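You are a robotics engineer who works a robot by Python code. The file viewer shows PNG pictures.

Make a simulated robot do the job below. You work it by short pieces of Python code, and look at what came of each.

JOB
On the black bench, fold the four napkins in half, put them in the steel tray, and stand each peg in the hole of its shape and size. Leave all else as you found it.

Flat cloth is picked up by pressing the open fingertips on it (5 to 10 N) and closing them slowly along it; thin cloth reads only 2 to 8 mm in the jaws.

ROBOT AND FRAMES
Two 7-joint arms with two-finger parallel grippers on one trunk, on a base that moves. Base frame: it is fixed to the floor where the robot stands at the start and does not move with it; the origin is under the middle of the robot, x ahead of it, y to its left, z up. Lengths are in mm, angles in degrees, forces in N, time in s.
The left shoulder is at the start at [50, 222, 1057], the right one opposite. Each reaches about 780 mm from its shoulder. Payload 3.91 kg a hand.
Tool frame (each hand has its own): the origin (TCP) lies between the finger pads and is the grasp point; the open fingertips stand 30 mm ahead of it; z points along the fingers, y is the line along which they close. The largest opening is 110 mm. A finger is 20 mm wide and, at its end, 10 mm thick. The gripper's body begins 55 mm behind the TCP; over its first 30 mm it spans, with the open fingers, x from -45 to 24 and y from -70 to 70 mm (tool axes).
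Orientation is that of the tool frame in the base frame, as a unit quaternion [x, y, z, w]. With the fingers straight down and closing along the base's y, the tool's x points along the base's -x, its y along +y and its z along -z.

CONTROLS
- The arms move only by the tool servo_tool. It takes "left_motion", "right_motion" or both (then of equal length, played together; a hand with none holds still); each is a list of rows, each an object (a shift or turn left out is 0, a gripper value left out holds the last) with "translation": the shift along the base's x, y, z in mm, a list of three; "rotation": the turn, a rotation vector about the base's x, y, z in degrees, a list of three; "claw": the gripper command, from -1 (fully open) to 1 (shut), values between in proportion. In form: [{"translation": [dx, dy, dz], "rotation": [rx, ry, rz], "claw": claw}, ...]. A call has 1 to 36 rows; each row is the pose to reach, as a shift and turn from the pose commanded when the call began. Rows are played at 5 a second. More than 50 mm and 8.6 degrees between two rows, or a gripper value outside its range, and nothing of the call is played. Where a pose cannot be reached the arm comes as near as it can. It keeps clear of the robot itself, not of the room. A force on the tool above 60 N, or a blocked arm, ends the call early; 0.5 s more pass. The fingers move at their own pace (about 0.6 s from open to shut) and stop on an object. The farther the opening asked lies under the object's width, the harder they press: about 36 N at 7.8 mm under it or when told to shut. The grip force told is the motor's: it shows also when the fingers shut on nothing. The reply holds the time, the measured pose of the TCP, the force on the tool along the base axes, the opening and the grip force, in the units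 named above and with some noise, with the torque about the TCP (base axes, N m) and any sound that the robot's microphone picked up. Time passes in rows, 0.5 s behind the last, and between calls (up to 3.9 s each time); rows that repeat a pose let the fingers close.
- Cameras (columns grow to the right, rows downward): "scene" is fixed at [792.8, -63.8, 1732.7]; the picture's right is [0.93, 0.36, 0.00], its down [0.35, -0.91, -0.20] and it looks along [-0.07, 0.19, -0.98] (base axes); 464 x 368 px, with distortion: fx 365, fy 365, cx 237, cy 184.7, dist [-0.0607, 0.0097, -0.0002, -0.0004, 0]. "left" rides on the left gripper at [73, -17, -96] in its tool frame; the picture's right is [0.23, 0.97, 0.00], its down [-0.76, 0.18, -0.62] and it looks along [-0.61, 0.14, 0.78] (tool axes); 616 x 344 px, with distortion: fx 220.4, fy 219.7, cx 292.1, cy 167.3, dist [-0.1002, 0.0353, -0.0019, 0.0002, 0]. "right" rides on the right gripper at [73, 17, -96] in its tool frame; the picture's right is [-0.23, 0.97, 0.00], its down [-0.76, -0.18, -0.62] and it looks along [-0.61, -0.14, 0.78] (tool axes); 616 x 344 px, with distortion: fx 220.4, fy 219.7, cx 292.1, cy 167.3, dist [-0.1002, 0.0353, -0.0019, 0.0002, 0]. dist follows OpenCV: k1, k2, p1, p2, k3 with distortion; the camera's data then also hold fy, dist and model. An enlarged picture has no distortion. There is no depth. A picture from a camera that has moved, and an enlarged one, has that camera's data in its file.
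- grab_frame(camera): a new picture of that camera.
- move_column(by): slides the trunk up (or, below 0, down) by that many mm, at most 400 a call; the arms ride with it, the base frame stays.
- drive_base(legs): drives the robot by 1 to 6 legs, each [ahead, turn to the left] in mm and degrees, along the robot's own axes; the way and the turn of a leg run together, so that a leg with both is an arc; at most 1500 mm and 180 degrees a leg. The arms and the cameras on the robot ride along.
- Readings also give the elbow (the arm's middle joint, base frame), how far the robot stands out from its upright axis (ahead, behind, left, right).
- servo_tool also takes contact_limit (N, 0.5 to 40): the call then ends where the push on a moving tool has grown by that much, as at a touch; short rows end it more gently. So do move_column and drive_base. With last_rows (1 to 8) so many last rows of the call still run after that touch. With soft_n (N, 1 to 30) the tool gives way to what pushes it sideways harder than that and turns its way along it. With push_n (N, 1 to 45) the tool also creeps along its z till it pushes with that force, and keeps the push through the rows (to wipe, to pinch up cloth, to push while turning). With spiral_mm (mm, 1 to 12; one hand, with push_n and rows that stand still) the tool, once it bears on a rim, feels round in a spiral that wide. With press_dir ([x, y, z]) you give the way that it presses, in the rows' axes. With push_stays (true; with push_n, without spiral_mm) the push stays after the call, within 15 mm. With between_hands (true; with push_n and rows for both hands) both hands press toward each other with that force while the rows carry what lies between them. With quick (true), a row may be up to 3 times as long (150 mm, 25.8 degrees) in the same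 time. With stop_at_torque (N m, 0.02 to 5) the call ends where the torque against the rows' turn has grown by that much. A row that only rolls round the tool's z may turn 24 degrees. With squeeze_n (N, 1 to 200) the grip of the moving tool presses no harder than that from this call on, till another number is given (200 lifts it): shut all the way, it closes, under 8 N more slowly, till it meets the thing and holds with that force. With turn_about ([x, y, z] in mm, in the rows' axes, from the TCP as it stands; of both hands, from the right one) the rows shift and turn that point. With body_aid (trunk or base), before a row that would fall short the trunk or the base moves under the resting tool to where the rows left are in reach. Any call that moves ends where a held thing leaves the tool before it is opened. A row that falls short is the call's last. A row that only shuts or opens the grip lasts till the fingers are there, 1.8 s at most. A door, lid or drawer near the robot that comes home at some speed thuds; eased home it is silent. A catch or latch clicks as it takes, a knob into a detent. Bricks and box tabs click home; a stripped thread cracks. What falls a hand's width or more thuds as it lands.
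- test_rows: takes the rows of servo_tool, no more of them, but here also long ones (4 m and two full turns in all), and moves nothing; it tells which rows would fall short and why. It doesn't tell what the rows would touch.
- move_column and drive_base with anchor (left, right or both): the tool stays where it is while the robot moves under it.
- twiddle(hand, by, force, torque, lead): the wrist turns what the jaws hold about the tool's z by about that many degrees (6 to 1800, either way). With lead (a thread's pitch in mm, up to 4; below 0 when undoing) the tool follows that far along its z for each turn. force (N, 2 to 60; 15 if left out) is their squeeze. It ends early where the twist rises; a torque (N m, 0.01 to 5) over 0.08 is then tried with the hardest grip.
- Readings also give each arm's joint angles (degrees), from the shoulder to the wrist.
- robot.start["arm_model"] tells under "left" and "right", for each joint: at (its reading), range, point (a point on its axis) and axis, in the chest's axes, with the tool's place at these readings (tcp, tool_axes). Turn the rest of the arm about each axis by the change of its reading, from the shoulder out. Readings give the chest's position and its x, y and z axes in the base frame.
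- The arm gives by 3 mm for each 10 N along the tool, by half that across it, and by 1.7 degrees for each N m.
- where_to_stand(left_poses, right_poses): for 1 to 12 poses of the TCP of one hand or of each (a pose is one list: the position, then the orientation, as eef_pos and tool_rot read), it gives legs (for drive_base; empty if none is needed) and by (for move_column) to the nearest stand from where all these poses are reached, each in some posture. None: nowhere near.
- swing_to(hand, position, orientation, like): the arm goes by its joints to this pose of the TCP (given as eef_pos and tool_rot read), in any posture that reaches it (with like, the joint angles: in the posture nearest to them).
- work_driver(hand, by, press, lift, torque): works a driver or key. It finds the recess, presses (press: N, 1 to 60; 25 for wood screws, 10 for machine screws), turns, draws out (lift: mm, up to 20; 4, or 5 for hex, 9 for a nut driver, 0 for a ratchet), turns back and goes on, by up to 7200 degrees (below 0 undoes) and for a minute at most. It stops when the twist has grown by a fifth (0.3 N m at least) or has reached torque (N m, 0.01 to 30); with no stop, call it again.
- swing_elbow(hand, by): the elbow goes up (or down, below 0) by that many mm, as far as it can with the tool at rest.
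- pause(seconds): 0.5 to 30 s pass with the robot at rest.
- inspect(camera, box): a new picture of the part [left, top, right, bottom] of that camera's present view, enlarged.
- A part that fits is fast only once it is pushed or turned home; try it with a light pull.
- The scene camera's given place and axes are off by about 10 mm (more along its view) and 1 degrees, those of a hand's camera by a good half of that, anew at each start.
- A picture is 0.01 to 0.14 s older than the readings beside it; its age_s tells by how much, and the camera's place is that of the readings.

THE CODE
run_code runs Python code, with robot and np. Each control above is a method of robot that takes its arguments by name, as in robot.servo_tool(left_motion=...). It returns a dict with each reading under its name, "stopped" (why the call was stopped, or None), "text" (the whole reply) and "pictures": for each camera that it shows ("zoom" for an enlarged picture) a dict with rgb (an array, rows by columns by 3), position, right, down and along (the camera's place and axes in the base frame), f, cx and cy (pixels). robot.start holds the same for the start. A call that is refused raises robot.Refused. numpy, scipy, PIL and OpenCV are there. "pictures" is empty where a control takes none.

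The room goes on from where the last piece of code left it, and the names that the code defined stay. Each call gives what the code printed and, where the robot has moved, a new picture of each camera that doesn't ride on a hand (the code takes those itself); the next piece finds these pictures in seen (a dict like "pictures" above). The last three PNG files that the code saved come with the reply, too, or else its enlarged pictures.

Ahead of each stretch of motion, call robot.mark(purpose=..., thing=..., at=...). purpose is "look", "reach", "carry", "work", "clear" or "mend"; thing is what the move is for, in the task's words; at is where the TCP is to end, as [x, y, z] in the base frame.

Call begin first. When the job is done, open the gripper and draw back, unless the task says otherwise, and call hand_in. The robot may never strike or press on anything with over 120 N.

Request:
begin()

```text
The code runs in /workdir/runs/start0.
t: 0.0
left_eef_pos: [389.8, 177.4, 999.1]
left_tool_rot: [-0.001, 1.0, 0.0, 0.0]
left_ft_force: [0.0, 0.0, 0.0]
left_moment: [0.0, 0.0, 0.0]
left_opening: 109.8
left_grip_force: 0.1
left_joint angles: [114.3, 46.9, -93.9, 110.4, -69.5, 97.2, -115.7]
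left_elbow: [249.0, 426.0, 1146.0]
right_eef_pos: [385.1, -121.3, 1014.2]
right_tool_rot: [0.001, 1.0, 0.0, 0.0]
right_ft_force: [0.0, 0.0, 0.0]
right_moment: [0.0, 0.0, 0.0]
right_opening: 109.8
right_grip_force: 0.1
right_joint angles: [114.5, 37.0, -91.0, 107.3, -67.1, 97.2, -108.4]
right_elbow: [277.0, -386.0, 1161.0]
trunk travel left (down, up): [-299.0, 183.0]
robot x, y, heading: [-2.5, 3.5, 0.1]
stands out: [440.0, 290.0, 490.0, 440.0]
chest position: [-0.0, 0.0, 1057.5]
chest axes: [[1.0, 0.0, 0.0], [0.0, 1.0, 0.0], [0.0, 0.0, 1.0]]
at 0 s; pictures: scene
```

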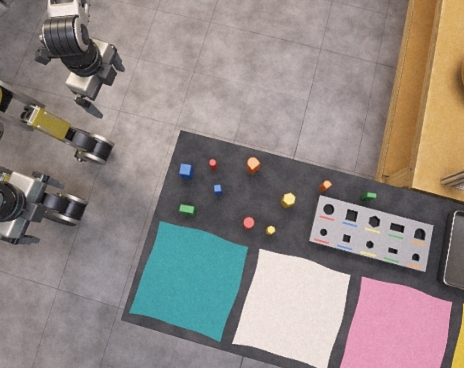

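```python
import json, PIL.Image as Im, cv2
print(robot.start.keys())
print(robot.start['text'] if 'text' in robot.start else '')
print(robot.start['arm_model'])
def save(p,name,s=1):
    im=Im.fromarray(np.asarray(p['rgb']).astype(np.uint8))
    if s!=1: im=im.resize((int(im.width*s),int(im.height*s)),Im.LANCZOS)
    im.save(name)
P={}
for c in ['scene','left','right']:
    r=robot.grab_frame(camera=c)
    p=r['pictures'][c];P[c]=p
    print(c,{k:v for k,v in p.items() if k!='rgb'})
    save(p,c+'.png',2)
```

```text
dict_keys(['stopped', 'text', 't', 'left_eef_pos', 'left_tool_rot', 'left_ft_force', 'left_moment', 'left_opening', 'left_grip_force', 'left_joint angles', 'left_elbow', 'right_eef_pos', 'right_tool_rot', 'right_ft_force', 'right_moment', 'right_opening', 'right_grip_force', 'right_joint angles', 'right_elbow', 'trunk travel left (down, up)', 'robot x, y, heading', 'stands out', 'chest position', 'chest axes', 'pictures', 'arm_model'])
t: 0.0
left_eef_pos: [389.8, 177.4, 999.1]
left_tool_rot: [-0.001, 1.0, 0.0, 0.0]
left_ft_force: [0.0, 0.0, 0.0]
left_moment: [0.0, 0.0, 0.0]
left_opening: 109.8
left_grip_force: 0.1
left_joint angles: [114.3, 46.9, -93.9, 110.4, -69.5, 97.2, -115.7]
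left_elbow: [249.0, 426.0, 1146.0]
right_eef_pos: [385.1, -121.3, 1014.2]
right_tool_rot: [0.001, 1.0, 0.0, 0.0]
right_ft_force: [0.0, 0.0, 0.0]
right_moment: [0.0, 0.0, 0.0]
right_opening: 109.8
right_grip_force: 0.1
right_joint angles: [114.5, 37.0, -91.0, 107.3, -67.1, 97.2, -108.4]
right_elbow: [277.0, -386.0, 1161.0]
trunk travel left (down, up): [-299.0, 183.0]
robot x, y, heading: [-2.5, 3.5, 0.1]
stands out: [440.0, 290.0, 490.0, 440.0]
chest position: [-0.0, 0.0, 1057.5]
chest axes: [[1.0, 0.0, 0.0], [0.0, 1.0, 0.0], [0.0, 0.0, 1.0]]
{'left': {'at': [114.31, 46.88, -93.85, 110.39, -69.52, 97.21, -115.66], 'range': [[-66.0, 170.0], [-23.0, 147.0], [-147.0, 147.0], [2.0, 144.0], [-164.0, 164.0], [-115.0, 115.0], [-172.0, 172.0]], 'point': [[50.0, 157.8, 0.0], [50.0, 222.2, 0.0], [105.6, 287.4, 25.1], [249.2, 425.8, 88.5], [305.4, 352.4, 107.0], [389.9, 177.4, 131.6], [389.8, 177.4, 76.6]], 'axis': [[0.0, -1.0, 0.0], [-0.4116, 0.0, 0.9114], [-0.623, -0.7299, -0.2814], [0.366, 0.0459, -0.9295], [-0.431, 0.8936, -0.1256], [0.9007, 0.4344, -0.0004], [0.0003, 0.0001, 1.0]], 'slides': [False, False, False, False, False, False, False], 'tcp': [389.8, 177.4, -58.4], 'tool_axes': [[-1.0, -0.0015, 0.0003], [-0.0015, 1.0, -0.0001], [-0.0003, -0.0001, -1.0]]}, 'right': {'at': [114.49, 37.04, -91.02, 107.26, -67.14, 97.16, -108.43], 'range': [[-66.0, 170.0], [-23.0, 147.0], [-147.0, 147.0], [2.0, 144.0], [-164.0, 164.0], [-115.0, 115.0], [-172.0, 172.0]], 'point': [[50.0, -157.8, 0.0], [50.0, -222.2, 0.0], [114.9, -276.0, 29.5], [277.3, -385.5, 103.1], [323.5, -305.6, 122.3], [385.2, -121.4, 146.8], [385.2, -121.3, 91.8]], 'axis': [[0.0, -1.0, 0.0], [0.4145, 0.0, -0.9101], [0.7264, -0.6024, 0.3308], [-0.4046, 0.0142, 0.9144], [0.315, 0.9409, 0.1247], [-0.9483, 0.3174, 0.0003],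 [-0.0002, 0.0001, -1.0]], 'slides': [False, False, False, False, False, False, False], 'tcp': [385.1, -121.3, -43.2], 'tool_axes': [[-1.0, 0.0013, 0.0002], [0.0013, 1.0, 0.0001], [-0.0002, 0.0001, -1.0]]}}
scene {'position': array([ 792.8,  -63.8, 1732.7]), 'right': array([0.9326, 0.3608, 0.    ]), 'down': array([ 0.3535, -0.9136, -0.2008]), 'along': array([-0.0724,  0.1872, -0.9796]), 'f': 365.0, 'cx': 237.0, 'cy': 184.7, 'fy': 365.0, 'dist': array([-0.0607,  0.0097, -0.0002, -0.0004,  0.    ]), 'model': 'radial', 'age_s': 0.097}
left {'position': array([ 317.5,  159.2, 1094.4]), 'right': array([-0.2293,  0.9734,  0.001 ]), 'down': array([0.761 , 0.1786, 0.6237]), 'along': array([ 0.6069,  0.1438, -0.7817]), 'f': 220.4, 'cx': 292.1, 'cy': 167.3, 'fy': 219.7, 'dist': array([-0.1002,  0.0353, -0.0019,  0.0002,  0.    ]), 'model': 'radial', 'age_s': 0.114}
right {'position': array([ 313.5, -103.6, 1110.6]), 'right': array([0.228 , 0.9736, 0.0018]), 'down': array([ 0.7611, -0.1794,  0.6233]), 'along': array([ 0.6072, -0.1408, -0.782 ]), 'f': 220.4, 'cx': 292.1, 'cy': 167.3, 'fy': 219.7, 'dist': array([-0.1002,  0.0353, -0.0019,  0.0002,  0.    ]), 'model': 'radial', 'age_s': 0.1}
at 0 s; pictures: scene.png, left.png, right.png
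```

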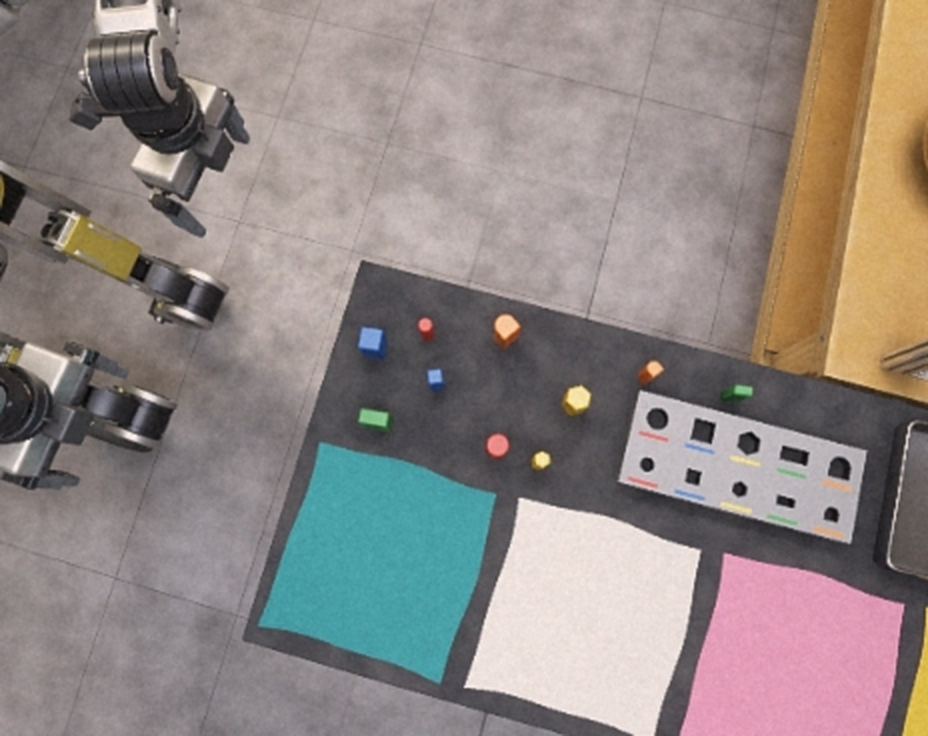

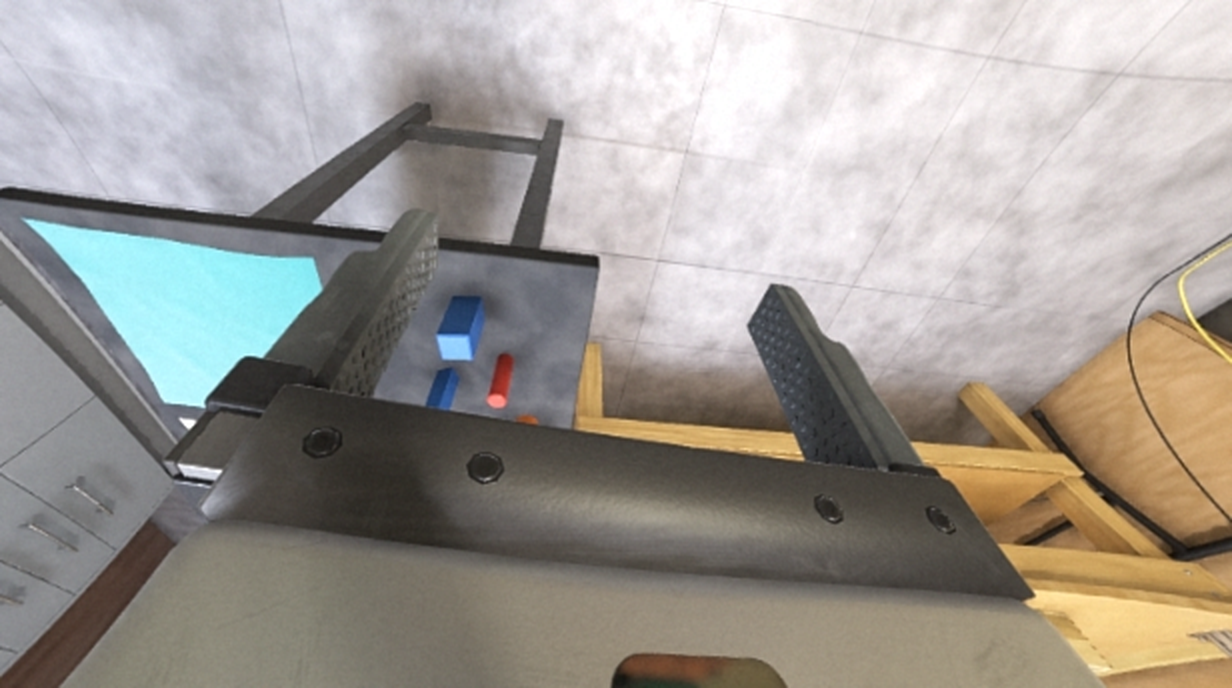

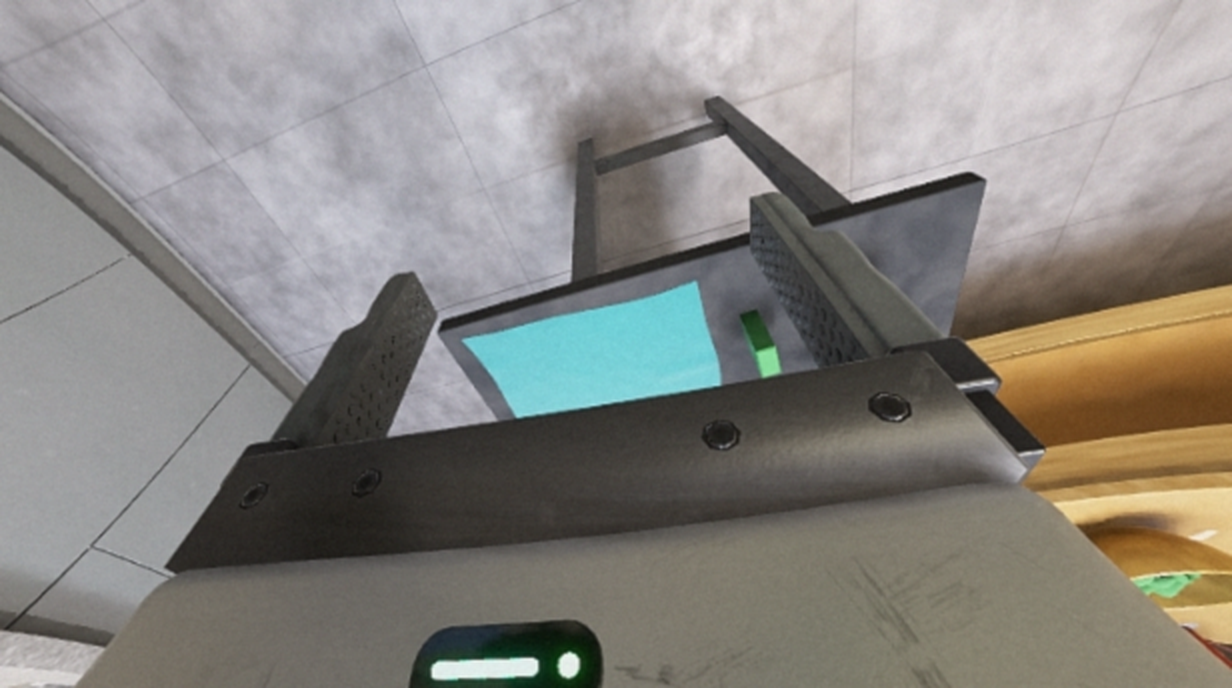

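```python
def Kd(p):
    K=np.array([[p['f'],0,p['cx']],[0,p.get('fy',p['f']),p['cy']],[0,0,1.]])
    d=np.array(p['dist'],float) if p.get('dist') is not None else np.zeros(5)
    return K,d
def Rm(p): return np.array([p['right'],p['down'],p['along']],float).T
def ray(p,uv):
    K,d=Kd(p)
    uv=np.array(uv,float).reshape(-1,1,2)
    n=cv2.undistortPointsIter(uv,K,d,None,None,(cv2.TERM_CRITERIA_COUNT|cv2.TERM_CRITERIA_EPS,100,1e-9)).reshape(-1,2)
    v=np.c_[n,np.ones(len(n))]@Rm(p).T
    return v/np.linalg.norm(v,axis=1,keepdims=True)
def onz(p,uv,z):
    v=ray(p,uv);o=np.array(p['position'],float)
    t=(z-o[2])/v[:,2]
    r=o+v*t[:,None]
    return r[0] if np.array(uv).ndim==1 else r
def proj(p,X):
    K,d=Kd(p);X=np.array(X,float)
    c=(X.reshape(-1,3)-np.array(p['position']))@Rm(p)
    uv,_=cv2.projectPoints(c.reshape(-1,1,3),np.zeros(3),np.zeros(3),K,d)
    uv=uv.reshape(-1,2)
    return uv[0] if X.ndim==1 else uv
def tri(obs):
    A=np.zeros((3,3));b=np.zeros(3)
    for p,uv in obs:
        v=ray(p,uv)[0];M=np.eye(3)-np.outer(v,v);A+=M;b+=M@np.array(p['position'])
    X=np.linalg.solve(A,b)
    return X,[np.round(proj(p,X)-np.array(uv),1) for p,uv in obs]
np.set_printoptions(precision=1,suppress=True)
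print('corner near-left',tri([(P['scene'],(180.5,130.3)),(P['left'],(299.5,133)),(P['right'],(493,90))]))
print('corner near-right',tri([(P['scene'],(121.5,319.5)),(P['right'],(219.5,166))]))
print('teal1',tri([(P['scene'],(160,221.5)),(P['left'],(157,129)),(P['right'],(348,140.5))]))
print('teal2',tri([(P['scene'],(129.5,313)),(P['left'],(11.5,109.5)),(P['right'],(231,169.5))]))
for i,b in enumerate([[165,135,305,247],[295,165,445,285],[324,150,464,368]]):
    r=robot.inspect(camera='scene',box=b); z=r['pictures']['zoom'];P['z%d'%i]=z
    print({k:v for k,v in z.items() if k!='rgb'},z['rgb'].shape)
    save(z,'z%d.png'%i,2)
```

```text
corner near-left (array([511.4, 217.2, 740.1]), [array([ 0.4, -0.2]), array([-1., -0.]), array([ 0.6, -0.8])])
corner near-right (array([ 565.5, -322.5,  735. ]), [array([-0.7,  0.8]), array([ 1.2, -0.1])])
teal1 (array([561.7, -45.3, 738. ]), [array([0.6, 0.2]), array([-1.3, -0.7]), array([ 0.9, -0.3])])
teal2 (array([ 579.8, -299.1,  737.9]), [array([-0.6,  1. ]), array([-1.1, -1. ]), array([1.8, 0.2])])
{'position': array([ 792.8,  -63.8, 1732.7]), 'right': array([0.9, 0.4, 0. ]), 'down': array([ 0.4, -0.9, -0.2]), 'along': array([-0.1,  0.2, -1. ]), 'f': 1205.2, 'cx': 238.5, 'cy': 165.8, 'age_s': 0.097} (374, 464, 3)
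{'position': array([ 792.8,  -63.8, 1732.7]), 'right': array([0.9, 0.4, 0. ]), 'down': array([ 0.4, -0.9, -0.2]), 'along': array([-0.1,  0.2, -1. ]), 'f': 1092.1, 'cx': -174.1, 'cy': 62.9, 'age_s': 0.097} (374, 464, 3)
{'position': array([ 792.8,  -63.8, 1732.7]), 'right': array([0.9, 0.4, 0. ]), 'down': array([ 0.4, -0.9, -0.2]), 'along': array([-0.1,  0.2, -1. ]), 'f': 603.3, 'cx': 56.3, 'cy': 58.6, 'age_s': 0.097} (374, 464, 3)
at 0 s; pictures: z0.png, z1.png, z2.png
```

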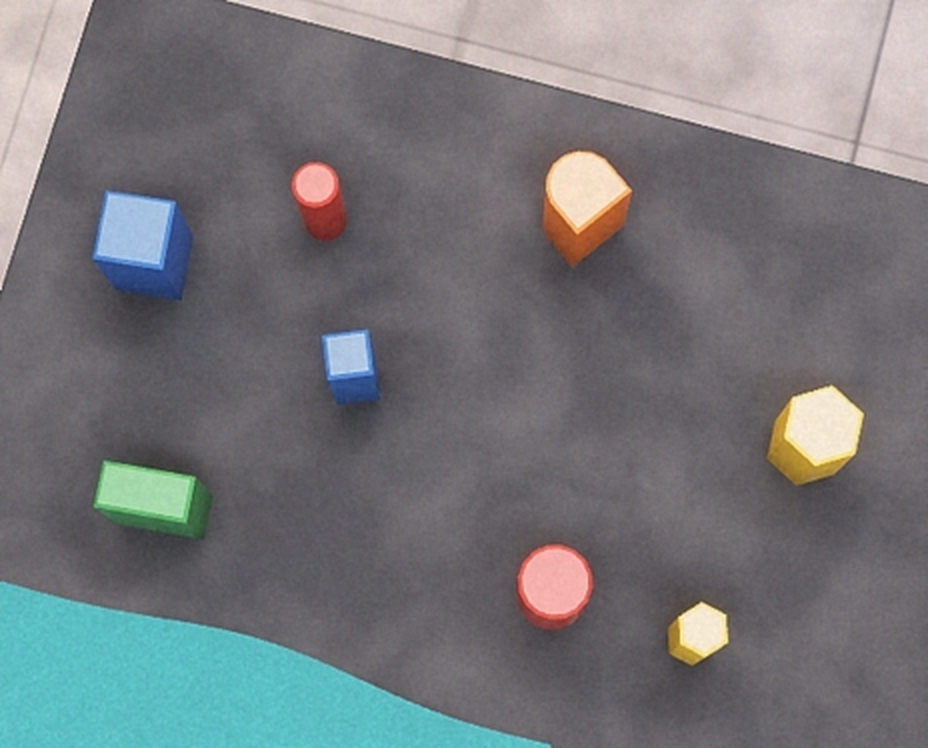

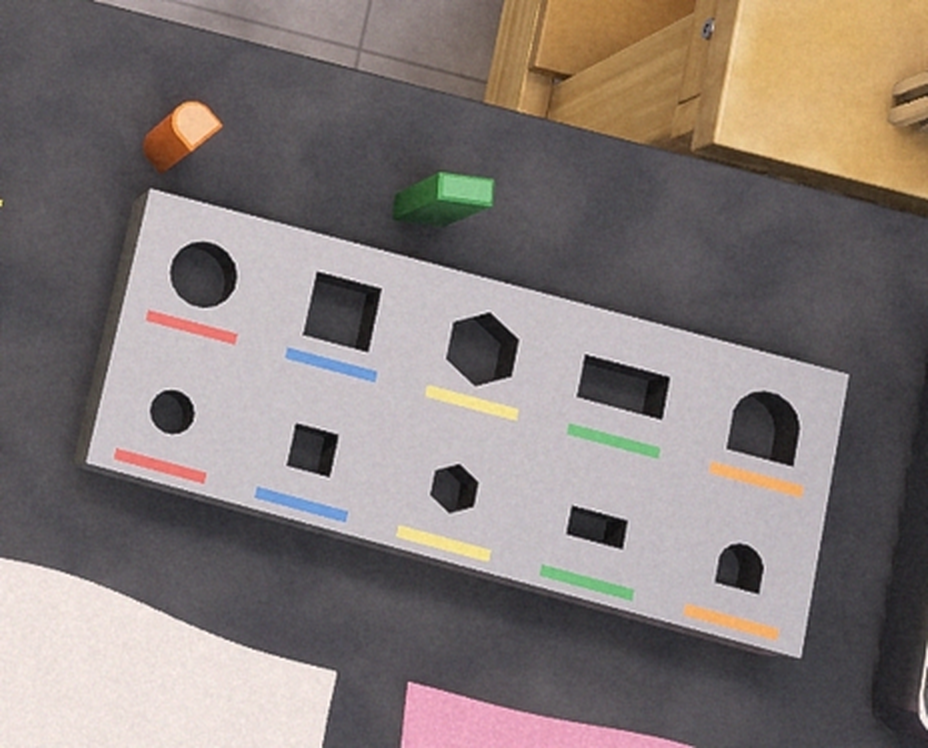

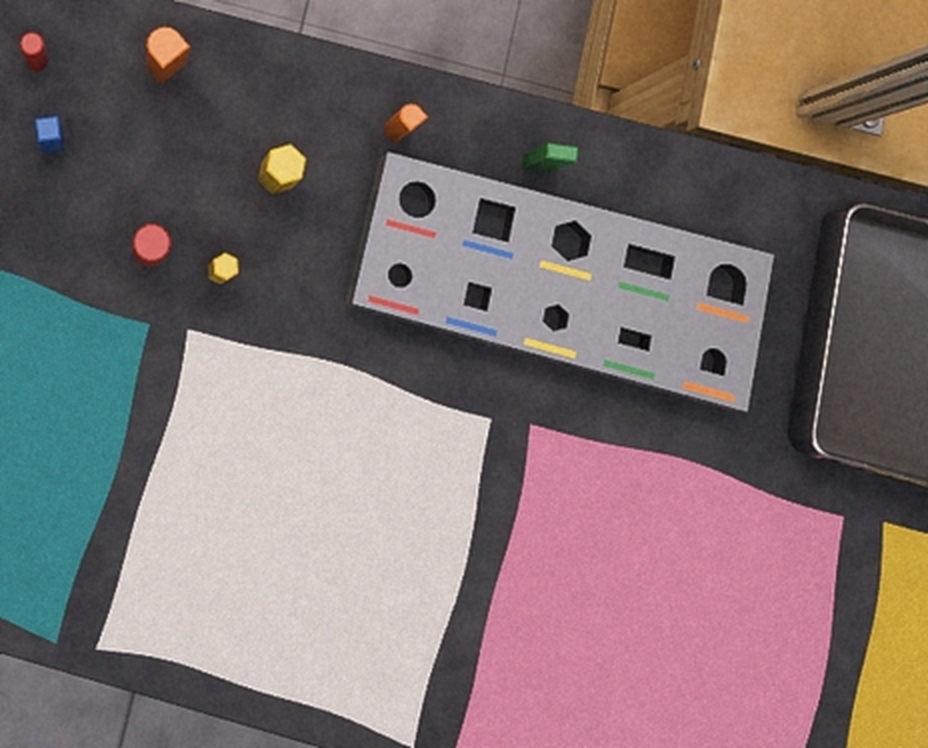

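```python
np.set_printoptions(precision=2,suppress=True)
def mosaic(cam='scene',box=(115,120,464,368),w=77,h=61):
    Z=[]
    xs=np.arange(box[0],box[2]-8,w-8);ys=np.arange(box[1],box[3]-8,h-8)
    for y in ys:
        for x in xs:
            x0=min(x,464-w);y0=min(y,368-h)
            r=robot.inspect(camera=cam,box=[int(x0),int(y0),int(x0+w),int(y0+h)]);Z.append(r['pictures']['zoom'])
    return Z
def ortho(ps,x0,x1,y0,y1,z,s=1.0,fr=None):
    xs=np.arange(x0,x1,1/s);ys=np.arange(y1,y0,-1/s)
    X,Y=np.meshgrid(xs,ys);W=np.stack([X,Y,np.full_like(X,z)],-1).reshape(-1,3)
    if fr is not None: W=fr(W)
    out=np.zeros((len(W),3),np.uint8);best=np.full(len(W),0.)
    for p in ps:
        c=(W-np.array(p['position']))@Rm(p);K,d=Kd(p)
        ok=c[:,2]>1
        x=c[:,0]/np.maximum(c[:,2],1);y=c[:,1]/np.maximum(c[:,2],1);r2=x*x+y*y
        k=1+d[0]*r2+d[1]*r2**2
        u=K[0,0]*(x*k+2*d[2]*x*y+d[3]*(r2+2*x*x))+K[0,2];v=K[1,1]*(y*k+d[2]*(r2+2*y*y)+2*d[3]*x*y)+K[1,2]
        H,Wd=p['rgb'].shape[:2]
        m=np.minimum(np.minimum(u,Wd-1-u),np.minimum(v,H-1-v))*ok
        im=cv2.remap(np.asarray(p['rgb']).astype(np.uint8),u.reshape(X.shape).astype(np.float32),v.reshape(X.shape).astype(np.float32),cv2.INTER_CUBIC).reshape(-1,3)
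        sel=m>best;out[sel]=im[sel];best[sel]=m[sel]
    return out.reshape(X.shape+(3,))
def grid(im,x0,y1,s,step=100):
    im=im.copy();H,W=im.shape[:2]
    for x in np.arange(np.ceil(x0/step)*step,x0+W/s,step):
        u=int(round((x-x0)*s));cv2.line(im,(u,0),(u,8),(255,255,0),1);cv2.putText(im,'%d'%x,(u+2,20),0,0.4,(255,255,0),1)
        for y in np.arange(np.floor(y1/step)*step,y1-H/s,-step):
            v=int(round((y1-y)*s));cv2.drawMarker(im,(u,v),(255,255,0),0,6,1)
    for y in np.arange(np.floor(y1/step)*step,y1-H/s,-step):
        v=int(round((y1-y)*s));cv2.putText(im,'%d'%y,(2,v-2),0,0.4,(255,255,0),1)
    return im
Z0=mosaic()
print(len(Z0),Z0[0]['f'])
Im.fromarray(grid(ortho(Z0,450,1600,-450,450,738),450,450,1)).save('o.png')
r=robot.inspect(camera='left',box=[0,80,200,344]);save(r['pictures']['zoom'],'a.png',2)
r=robot.inspect(camera='right',box=[0,0,300,300]);save(r['pictures']['zoom'],'b.png',2)
```

```text
25 2173.3
at 0 s; pictures: o.png, a.png, b.png
```

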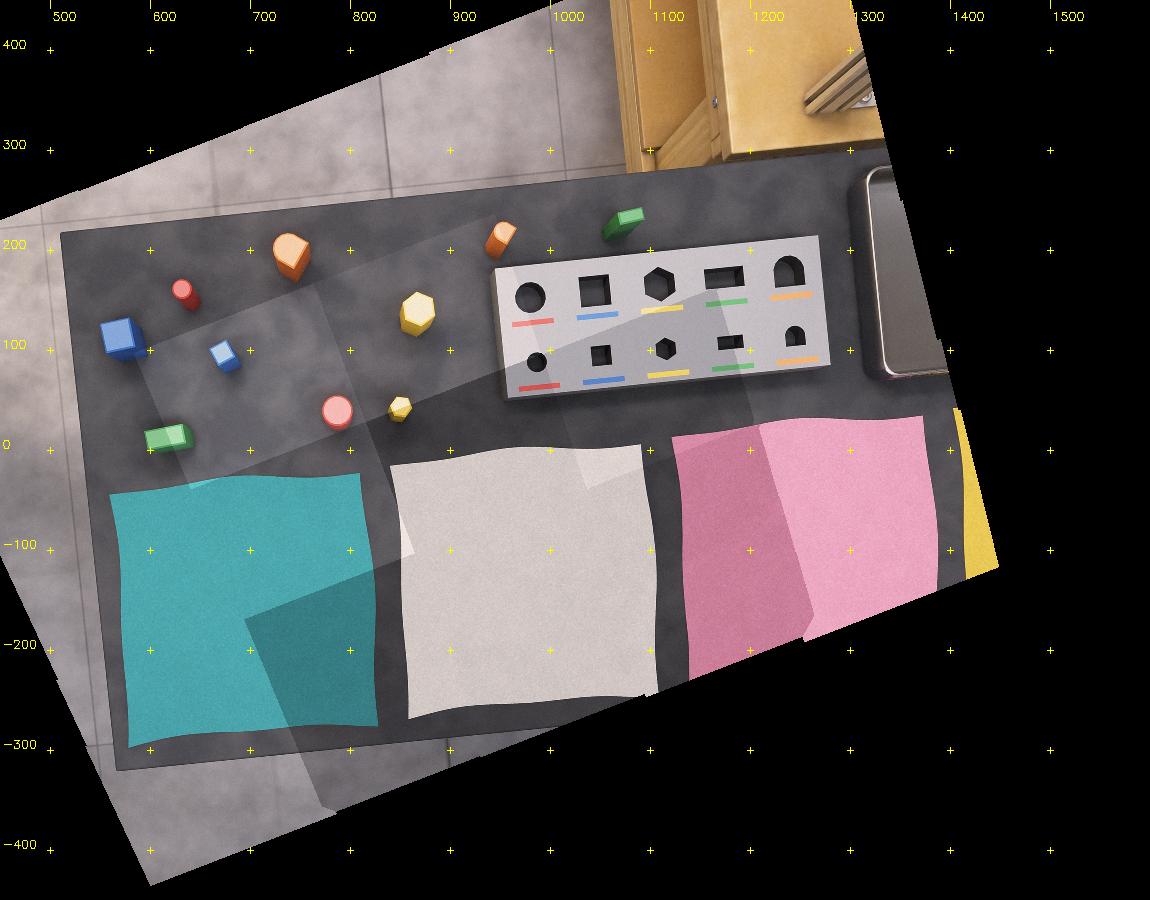

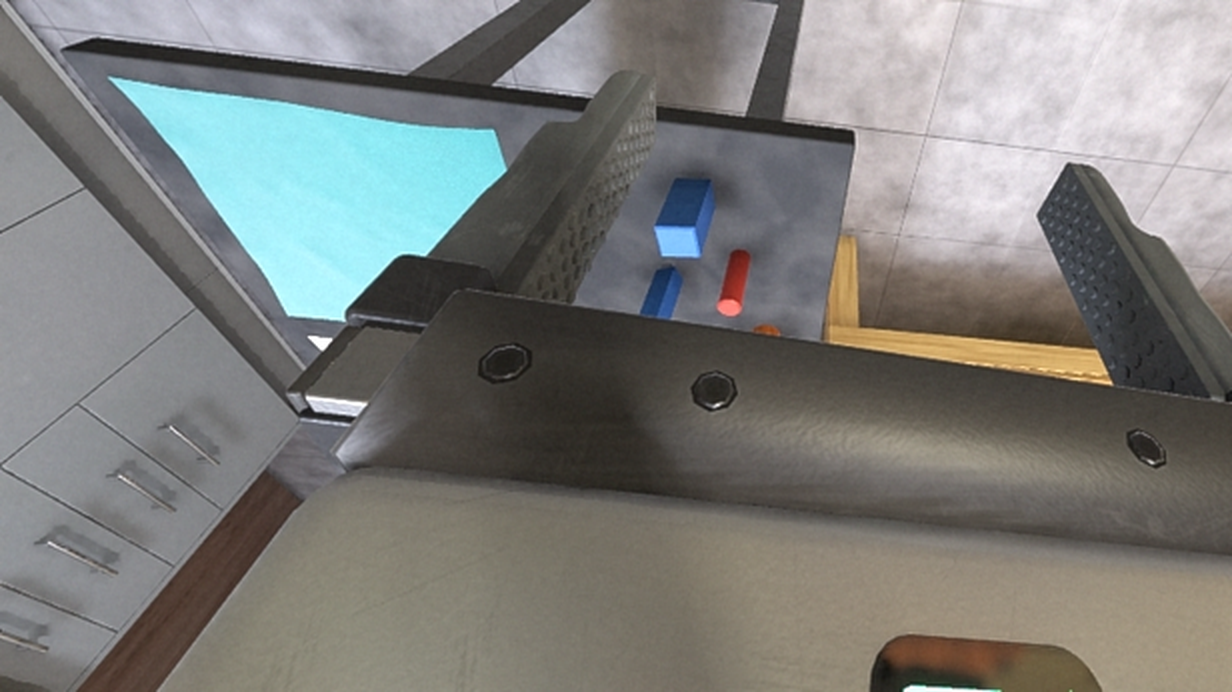

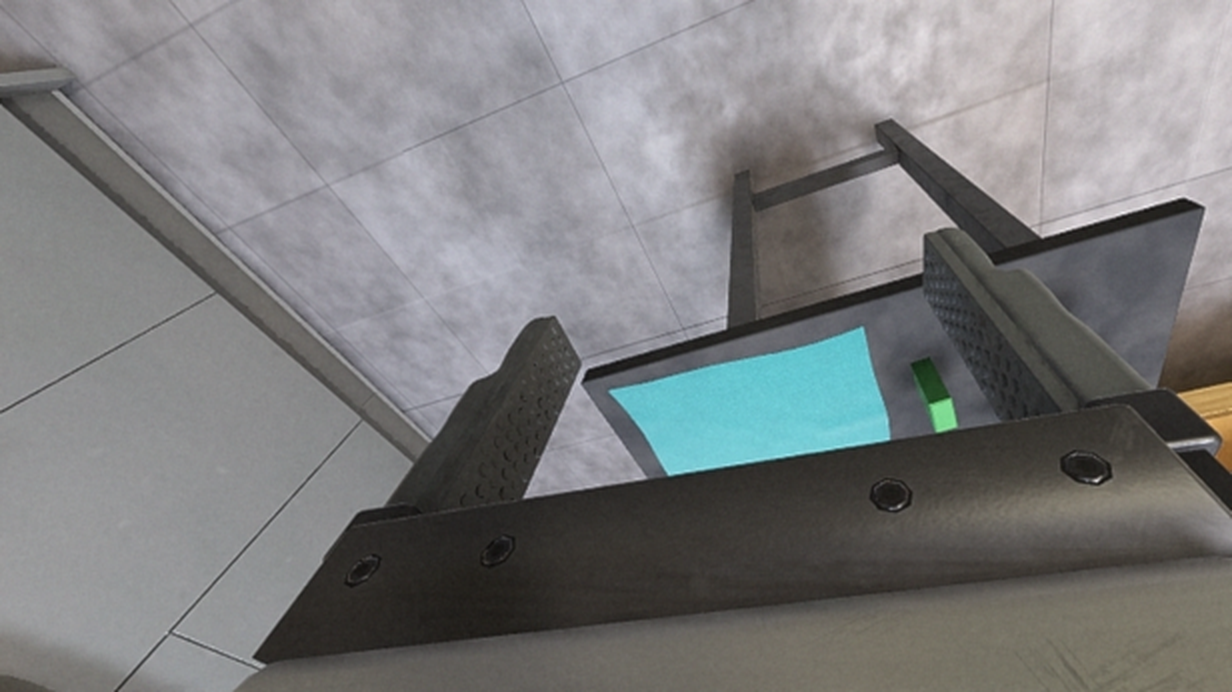

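```python
for uv in [(0,46),(60,98),(110,150),(150,197)]:
    print(uv,onz(P['right'],uv,0))
for uv in [(0,118),(40,160),(70,200)]:
    print('L',uv,onz(P['left'],uv,0))
print('legs',onz(P['right'],(293,70),0),onz(P['right'],(356,49),0),onz(P['left'],(211,52),0),onz(P['left'],(277,60),0))
s=0.25
for c in ['left','right']:
    Im.fromarray(grid(ortho([P[c]],-1000,3000,-2200,1800,0,s),-1000,1800,s,500)).save('f%s.png'%c)
Im.fromarray(grid(ortho([P['scene']],-1000,3000,-2200,1800,0,s),-1000,1800,s,500)).save('fs.png')
```

```text
(0, 46) [  171.74 -1454.65     0.  ]
(60, 98) [  417.26 -1426.3      0.  ]
(110, 150) [  772.83 -1406.04     0.  ]
(150, 197) [ 1211.66 -1414.8      0.  ]
L (0, 118) [ 1202.6  -1333.48     0.  ]
L (40, 160) [ 1495.24 -1286.29     0.  ]
L (70, 200) [ 1890.37 -1258.58     0.  ]
legs [ 590.97 -162.16    0.  ] [562.33 143.01   0.  ] [ 591.89 -157.76    0.  ] [561.48 145.76   0.  ]
at 0 s; pictures: fleft.png, fright.png, fs.png
```

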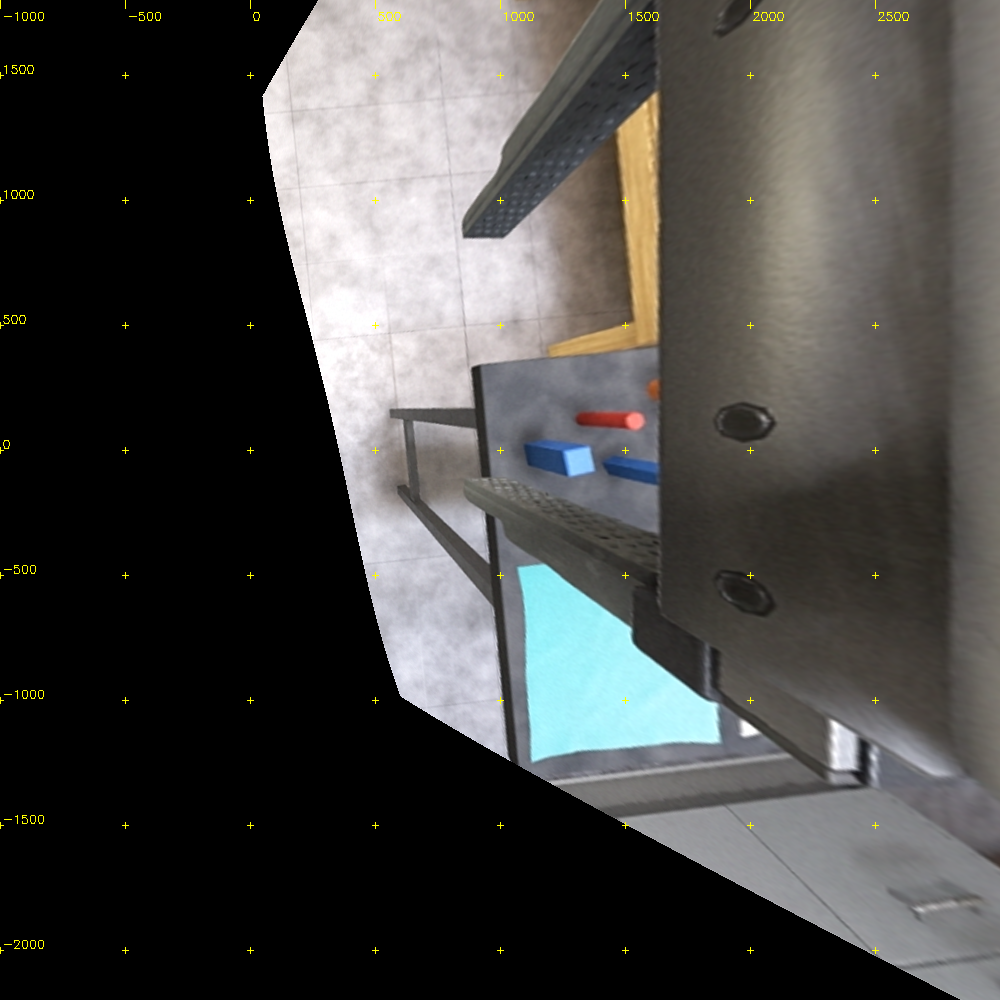

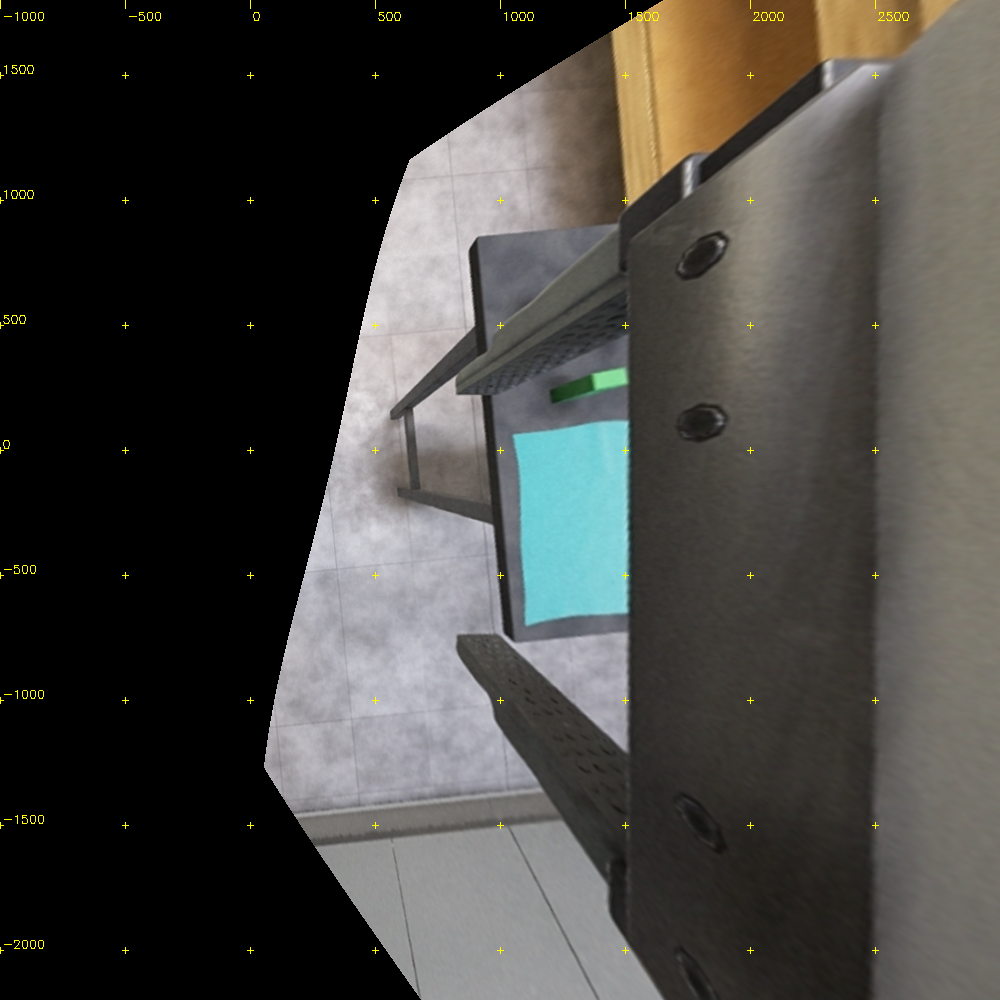

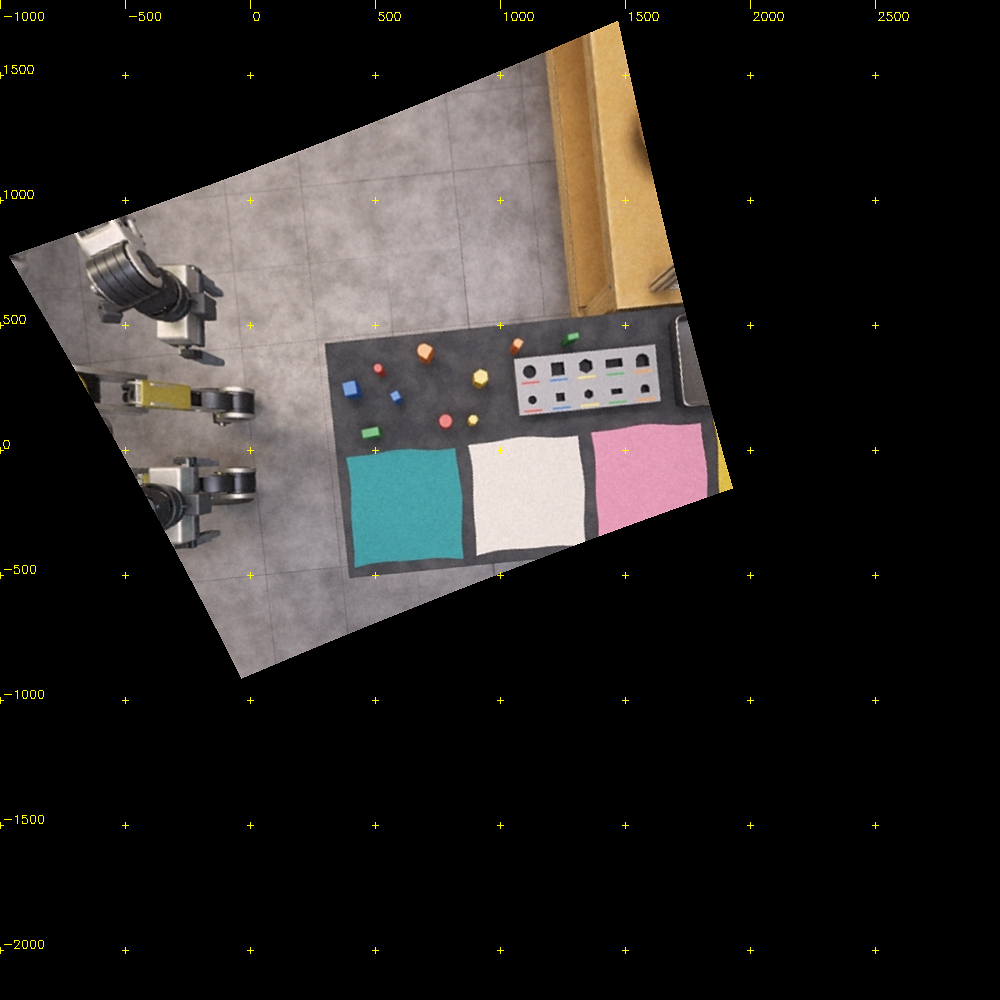

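```python
r=robot.inspect(camera='scene',box=[0,40,260,250]);save(r['pictures']['zoom'],'a.png',2)
from scipy.spatial.transform import Rotation as Ro
TH=np.radians(5.75);O=np.array([565.5,-322.5,0]);EU=np.array([np.cos(TH),np.sin(TH),0]);EV=np.array([-np.sin(TH),np.cos(TH),0]);EZ=np.array([0,0,1.])
RB=np.array([EU,EV,EZ]).T
def W(b): return O+np.array(b,float)@RB.T
def B(w): return (np.array(w,float)-O)@RB
R0=Ro.from_quat([0,1,0,0])
def down(yaw,pitch=0,roll=0):
    # yaw: heading of the hand in the bench frame (90: facing the back of the bench); pitch>0: fingers lean forward
    return Ro.from_euler('z',yaw+np.degrees(TH),degrees=True)*Ro.from_euler('y',-pitch,degrees=True)*Ro.from_euler('x',roll,degrees=True)*R0
def pose(b,R): return [float(x) for x in list(W(b))+list(R.as_quat())]
Im.fromarray(grid(ortho(Z0,-50,1000,-50,650,738,1,W),-50,650,1)).save('o.png')
for name,L,Rr in [('tray2',[pose((850,400,790),down(90))],[pose((1050,400,790),down(90))]),
                  ('teal',[pose((40,40,770),down(90)),pose((40,250,770),down(90))],[pose((250,40,770),down(90)),pose((250,250,770),down(90))]),
                  ('pegs',[pose((60,420,800),down(90)),pose((230,490,800),down(90)),pose((460,430,820),down(90))],[pose((560,490,800),down(90)),pose((720,430,820),down(90))])]:
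    r=robot.where_to_stand(left_poses=L,right_poses=Rr);print(name,r['text'])
```

```text
tray2 legs: None
by: None
teal legs: [[0.0, -45.0], [424.3, 0.0], [0.0, 75.0]]
by: -100.0
pegs legs: [[0.0, 28.6], [939.7, 0.0], [0.0, 61.4]]
by: 0.0
at 0 s; pictures: scene, a.png, o.png
```

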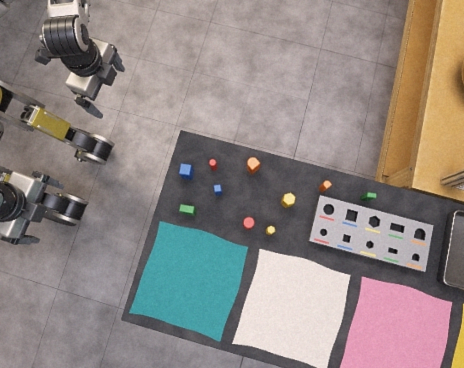

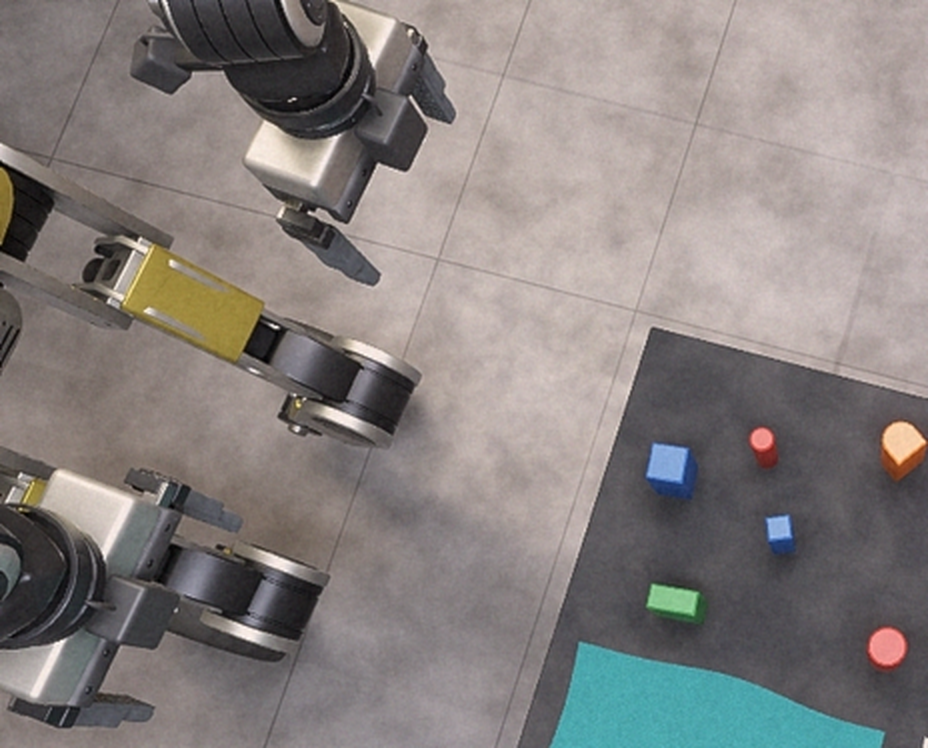

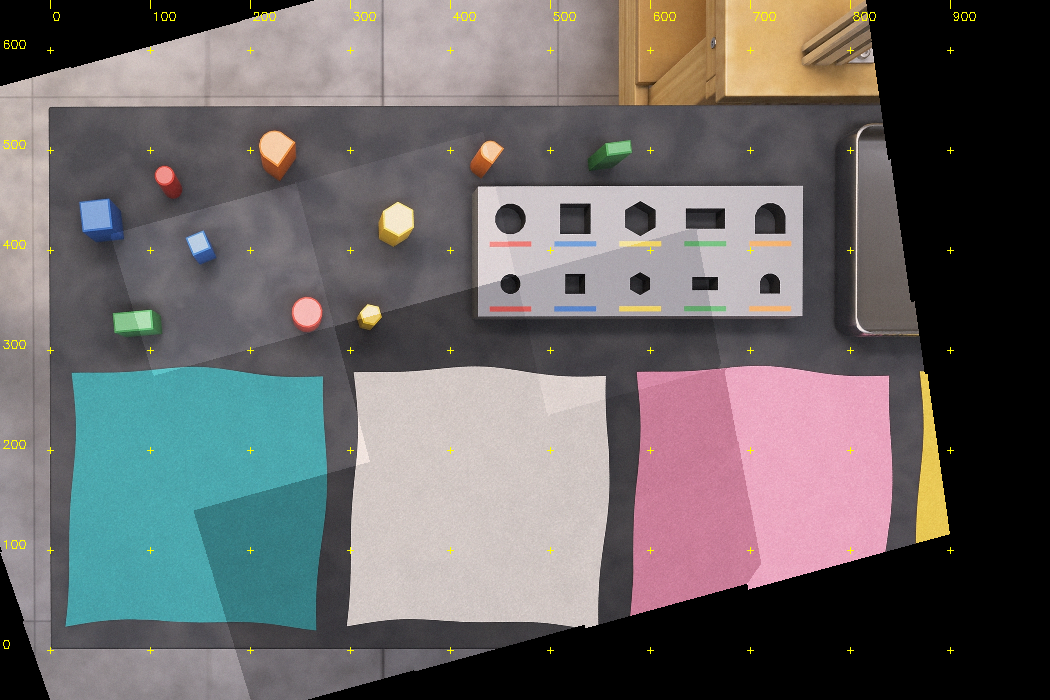

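```python
from scipy.optimize import least_squares
AM=robot.start['arm_model']
def fk(h,q,allp=False):
    m=AM[h];R=np.eye(3);t=np.zeros(3);pts=[]
    for i in range(7):
        a=np.array(m['axis'][i]);a=a/np.linalg.norm(a);p=np.array(m['point'][i])
        pts.append(R@p+t)
        Ri=Ro.from_rotvec(a*np.radians(q[i]-m['at'][i])).as_matrix()
        t=R@(p-Ri@p)+t;R=R@Ri
    X=R@np.array(m['tcp'])+t;Rt=R@Ro.from_matrix(np.array(m['tool_axes']).T).as_matrix()
    return (X,Rt,pts) if allp else (X,Rt)
def ik(h,X,R,q0,marg=4):
    rg=np.array(AM[h]['range']);lo=rg[:,0]+marg;hi=rg[:,1]-marg
    q0=np.clip(np.array(q0,float),lo+.01,hi-.01)
    def f(q):
        x,r=fk(h,q);return np.r_[x-X,Ro.from_matrix(r@R.T).as_rotvec()*300,(q-q0)*0.01]
    s=least_squares(f,q0,bounds=(lo,hi),max_nfev=100)
    return s.x,np.linalg.norm(s.fun[:6])
for h in ['left','right']:
    X,Rt,pts=fk(h,AM[h]['at'],True);print(np.linalg.norm(pts[3]-pts[1]),np.linalg.norm(pts[5]-pts[3]),np.linalg.norm(X-pts[5]))
    for q4 in [2,10,20,30,45]:
        q=list(AM[h]['at']);q[3]=q4;X,Rt,pts=fk(h,q,True);print(q4,round(np.linalg.norm(pts[5]-pts[1])),end='; ')
S=robot.start
def rel(h,X,R,S,claw=None):
    d={'translation':[float(x) for x in np.array(X)-np.array(S[h+'_eef_pos'])],'rotation':[float(x) for x in (R*Ro.from_quat(S[h+'_tool_rot']).inv()).as_rotvec(degrees=True)]}
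    if claw is not None: d['claw']=claw
    return d
for span in [220,200,180]:
    L=[{'translation':[30,span/2-177.4,-230],'rotation':[0,0,90]}];Rr=[{'translation':[35,-span/2+121.3,-245],'rotation':[0,0,-90]}]
    print(span,robot.test_rows(left_motion=L,right_motion=Rr)['text'])
L=[{'translation':[30,0,-100],'rotation':[0,0,135]},{'translation':[30,90-177.4,-230],'rotation':[0,0,270]}];Rr=[{'translation':[30,-50,-100],'rotation':[0,0,-135]},{'translation':[35,-90+121.3,-245],'rotation':[0,0,-270]}]
print('270',robot.test_rows(left_motion=L,right_motion=Rr)['text'])
L=[{'translation':[30,90-177.4,-230],'rotation':[0,0,-90]}];Rr=[{'translation':[35,-90+121.3,-245],'rotation':[0,0,90]}]
print('-90',robot.test_rows(left_motion=L,right_motion=Rr)['text'])
z=robot.inspect(camera='scene',box=[20,10,140,120])['pictures']['zoom'];save(z,'a.png',2);P['hz']=z
```

```text
298.2714367820023 288.71553473964644 190.00002631578766
2 586; 10 587; 20 584; 30 576; 45 556; 298.26463082303275 288.6189702704935 190.00005263157166
2 586; 10 587; 20 584; 30 576; 45 556; 220 every row is in reach
200 every row is in reach
180 every row is in reach
270 every row is in reach
-90 left hand would fall short: row 1 (row 1: joint 7 at its end (1 is at the shoulder); short by 70.0 mm and 25.0 degrees; another posture of the arm reaches the last pose; with body_aid the robot looks for a place from which the rows are in reach)
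right hand would fall short: row 1 (row 1: joint 7 at its end (1 is at the shoulder); short by 62.0 mm and 23.0 degrees; another posture of the arm reaches the last pose; with body_aid the robot looks for a place from which the rows are in reach)
at 0 s; pictures: scene, a.png
```

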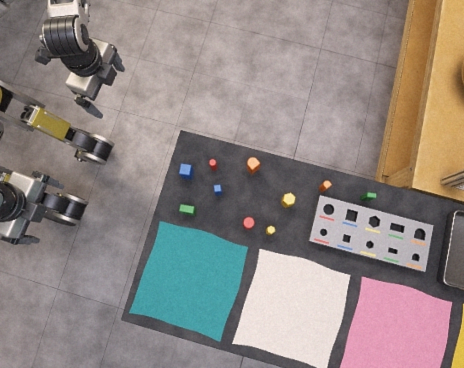

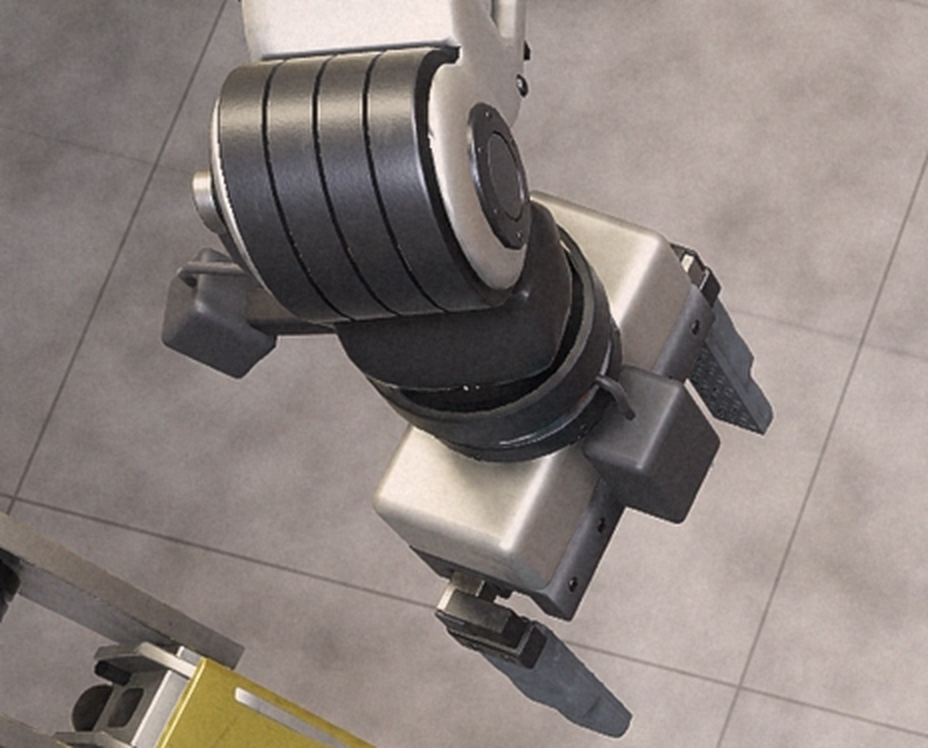

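```python
for zz in [1100,1115,1130]:
    print(zz,[np.round(onz(P['hz'],np.array(uv)/2,zz)) for uv in [(162,343),(182,280),(240,377),(272,345)]])
print('tip',[np.round(onz(P['hz'],np.array(uv)/2,969)) for uv in [(625,730),(765,430)]])
print(proj(P['hz'],P['left']['position'])*2)
# peg height from left cam + scene
zl=robot.inspect(camera='left',box=[190,135,290,215])['pictures']['zoom'];P['zl']=zl;save(zl,'a.png',2)
zs=robot.inspect(camera='scene',box=[165,145,245,209])['pictures']['zoom'];P['zs']=zs;save(zs,'b.png',2)
```

```text
1100 [array([ 287.,  146., 1100.]), array([ 283.,  166., 1100.]), array([ 314.,  144., 1100.]), array([ 318.,  157., 1100.])]
1115 [array([ 299.,  141., 1115.]), array([ 295.,  161., 1115.]), array([ 325.,  139., 1115.]), array([ 329.,  152., 1115.])]
1130 [array([ 311.,  136., 1130.]), array([ 307.,  155., 1130.]), array([ 337.,  134., 1130.]), array([ 340.,  147., 1130.])]
tip [array([399., 116., 969.]), array([397., 236., 969.])]
[283.82 348.6 ]
at 0 s; pictures: a.png, b.png
```

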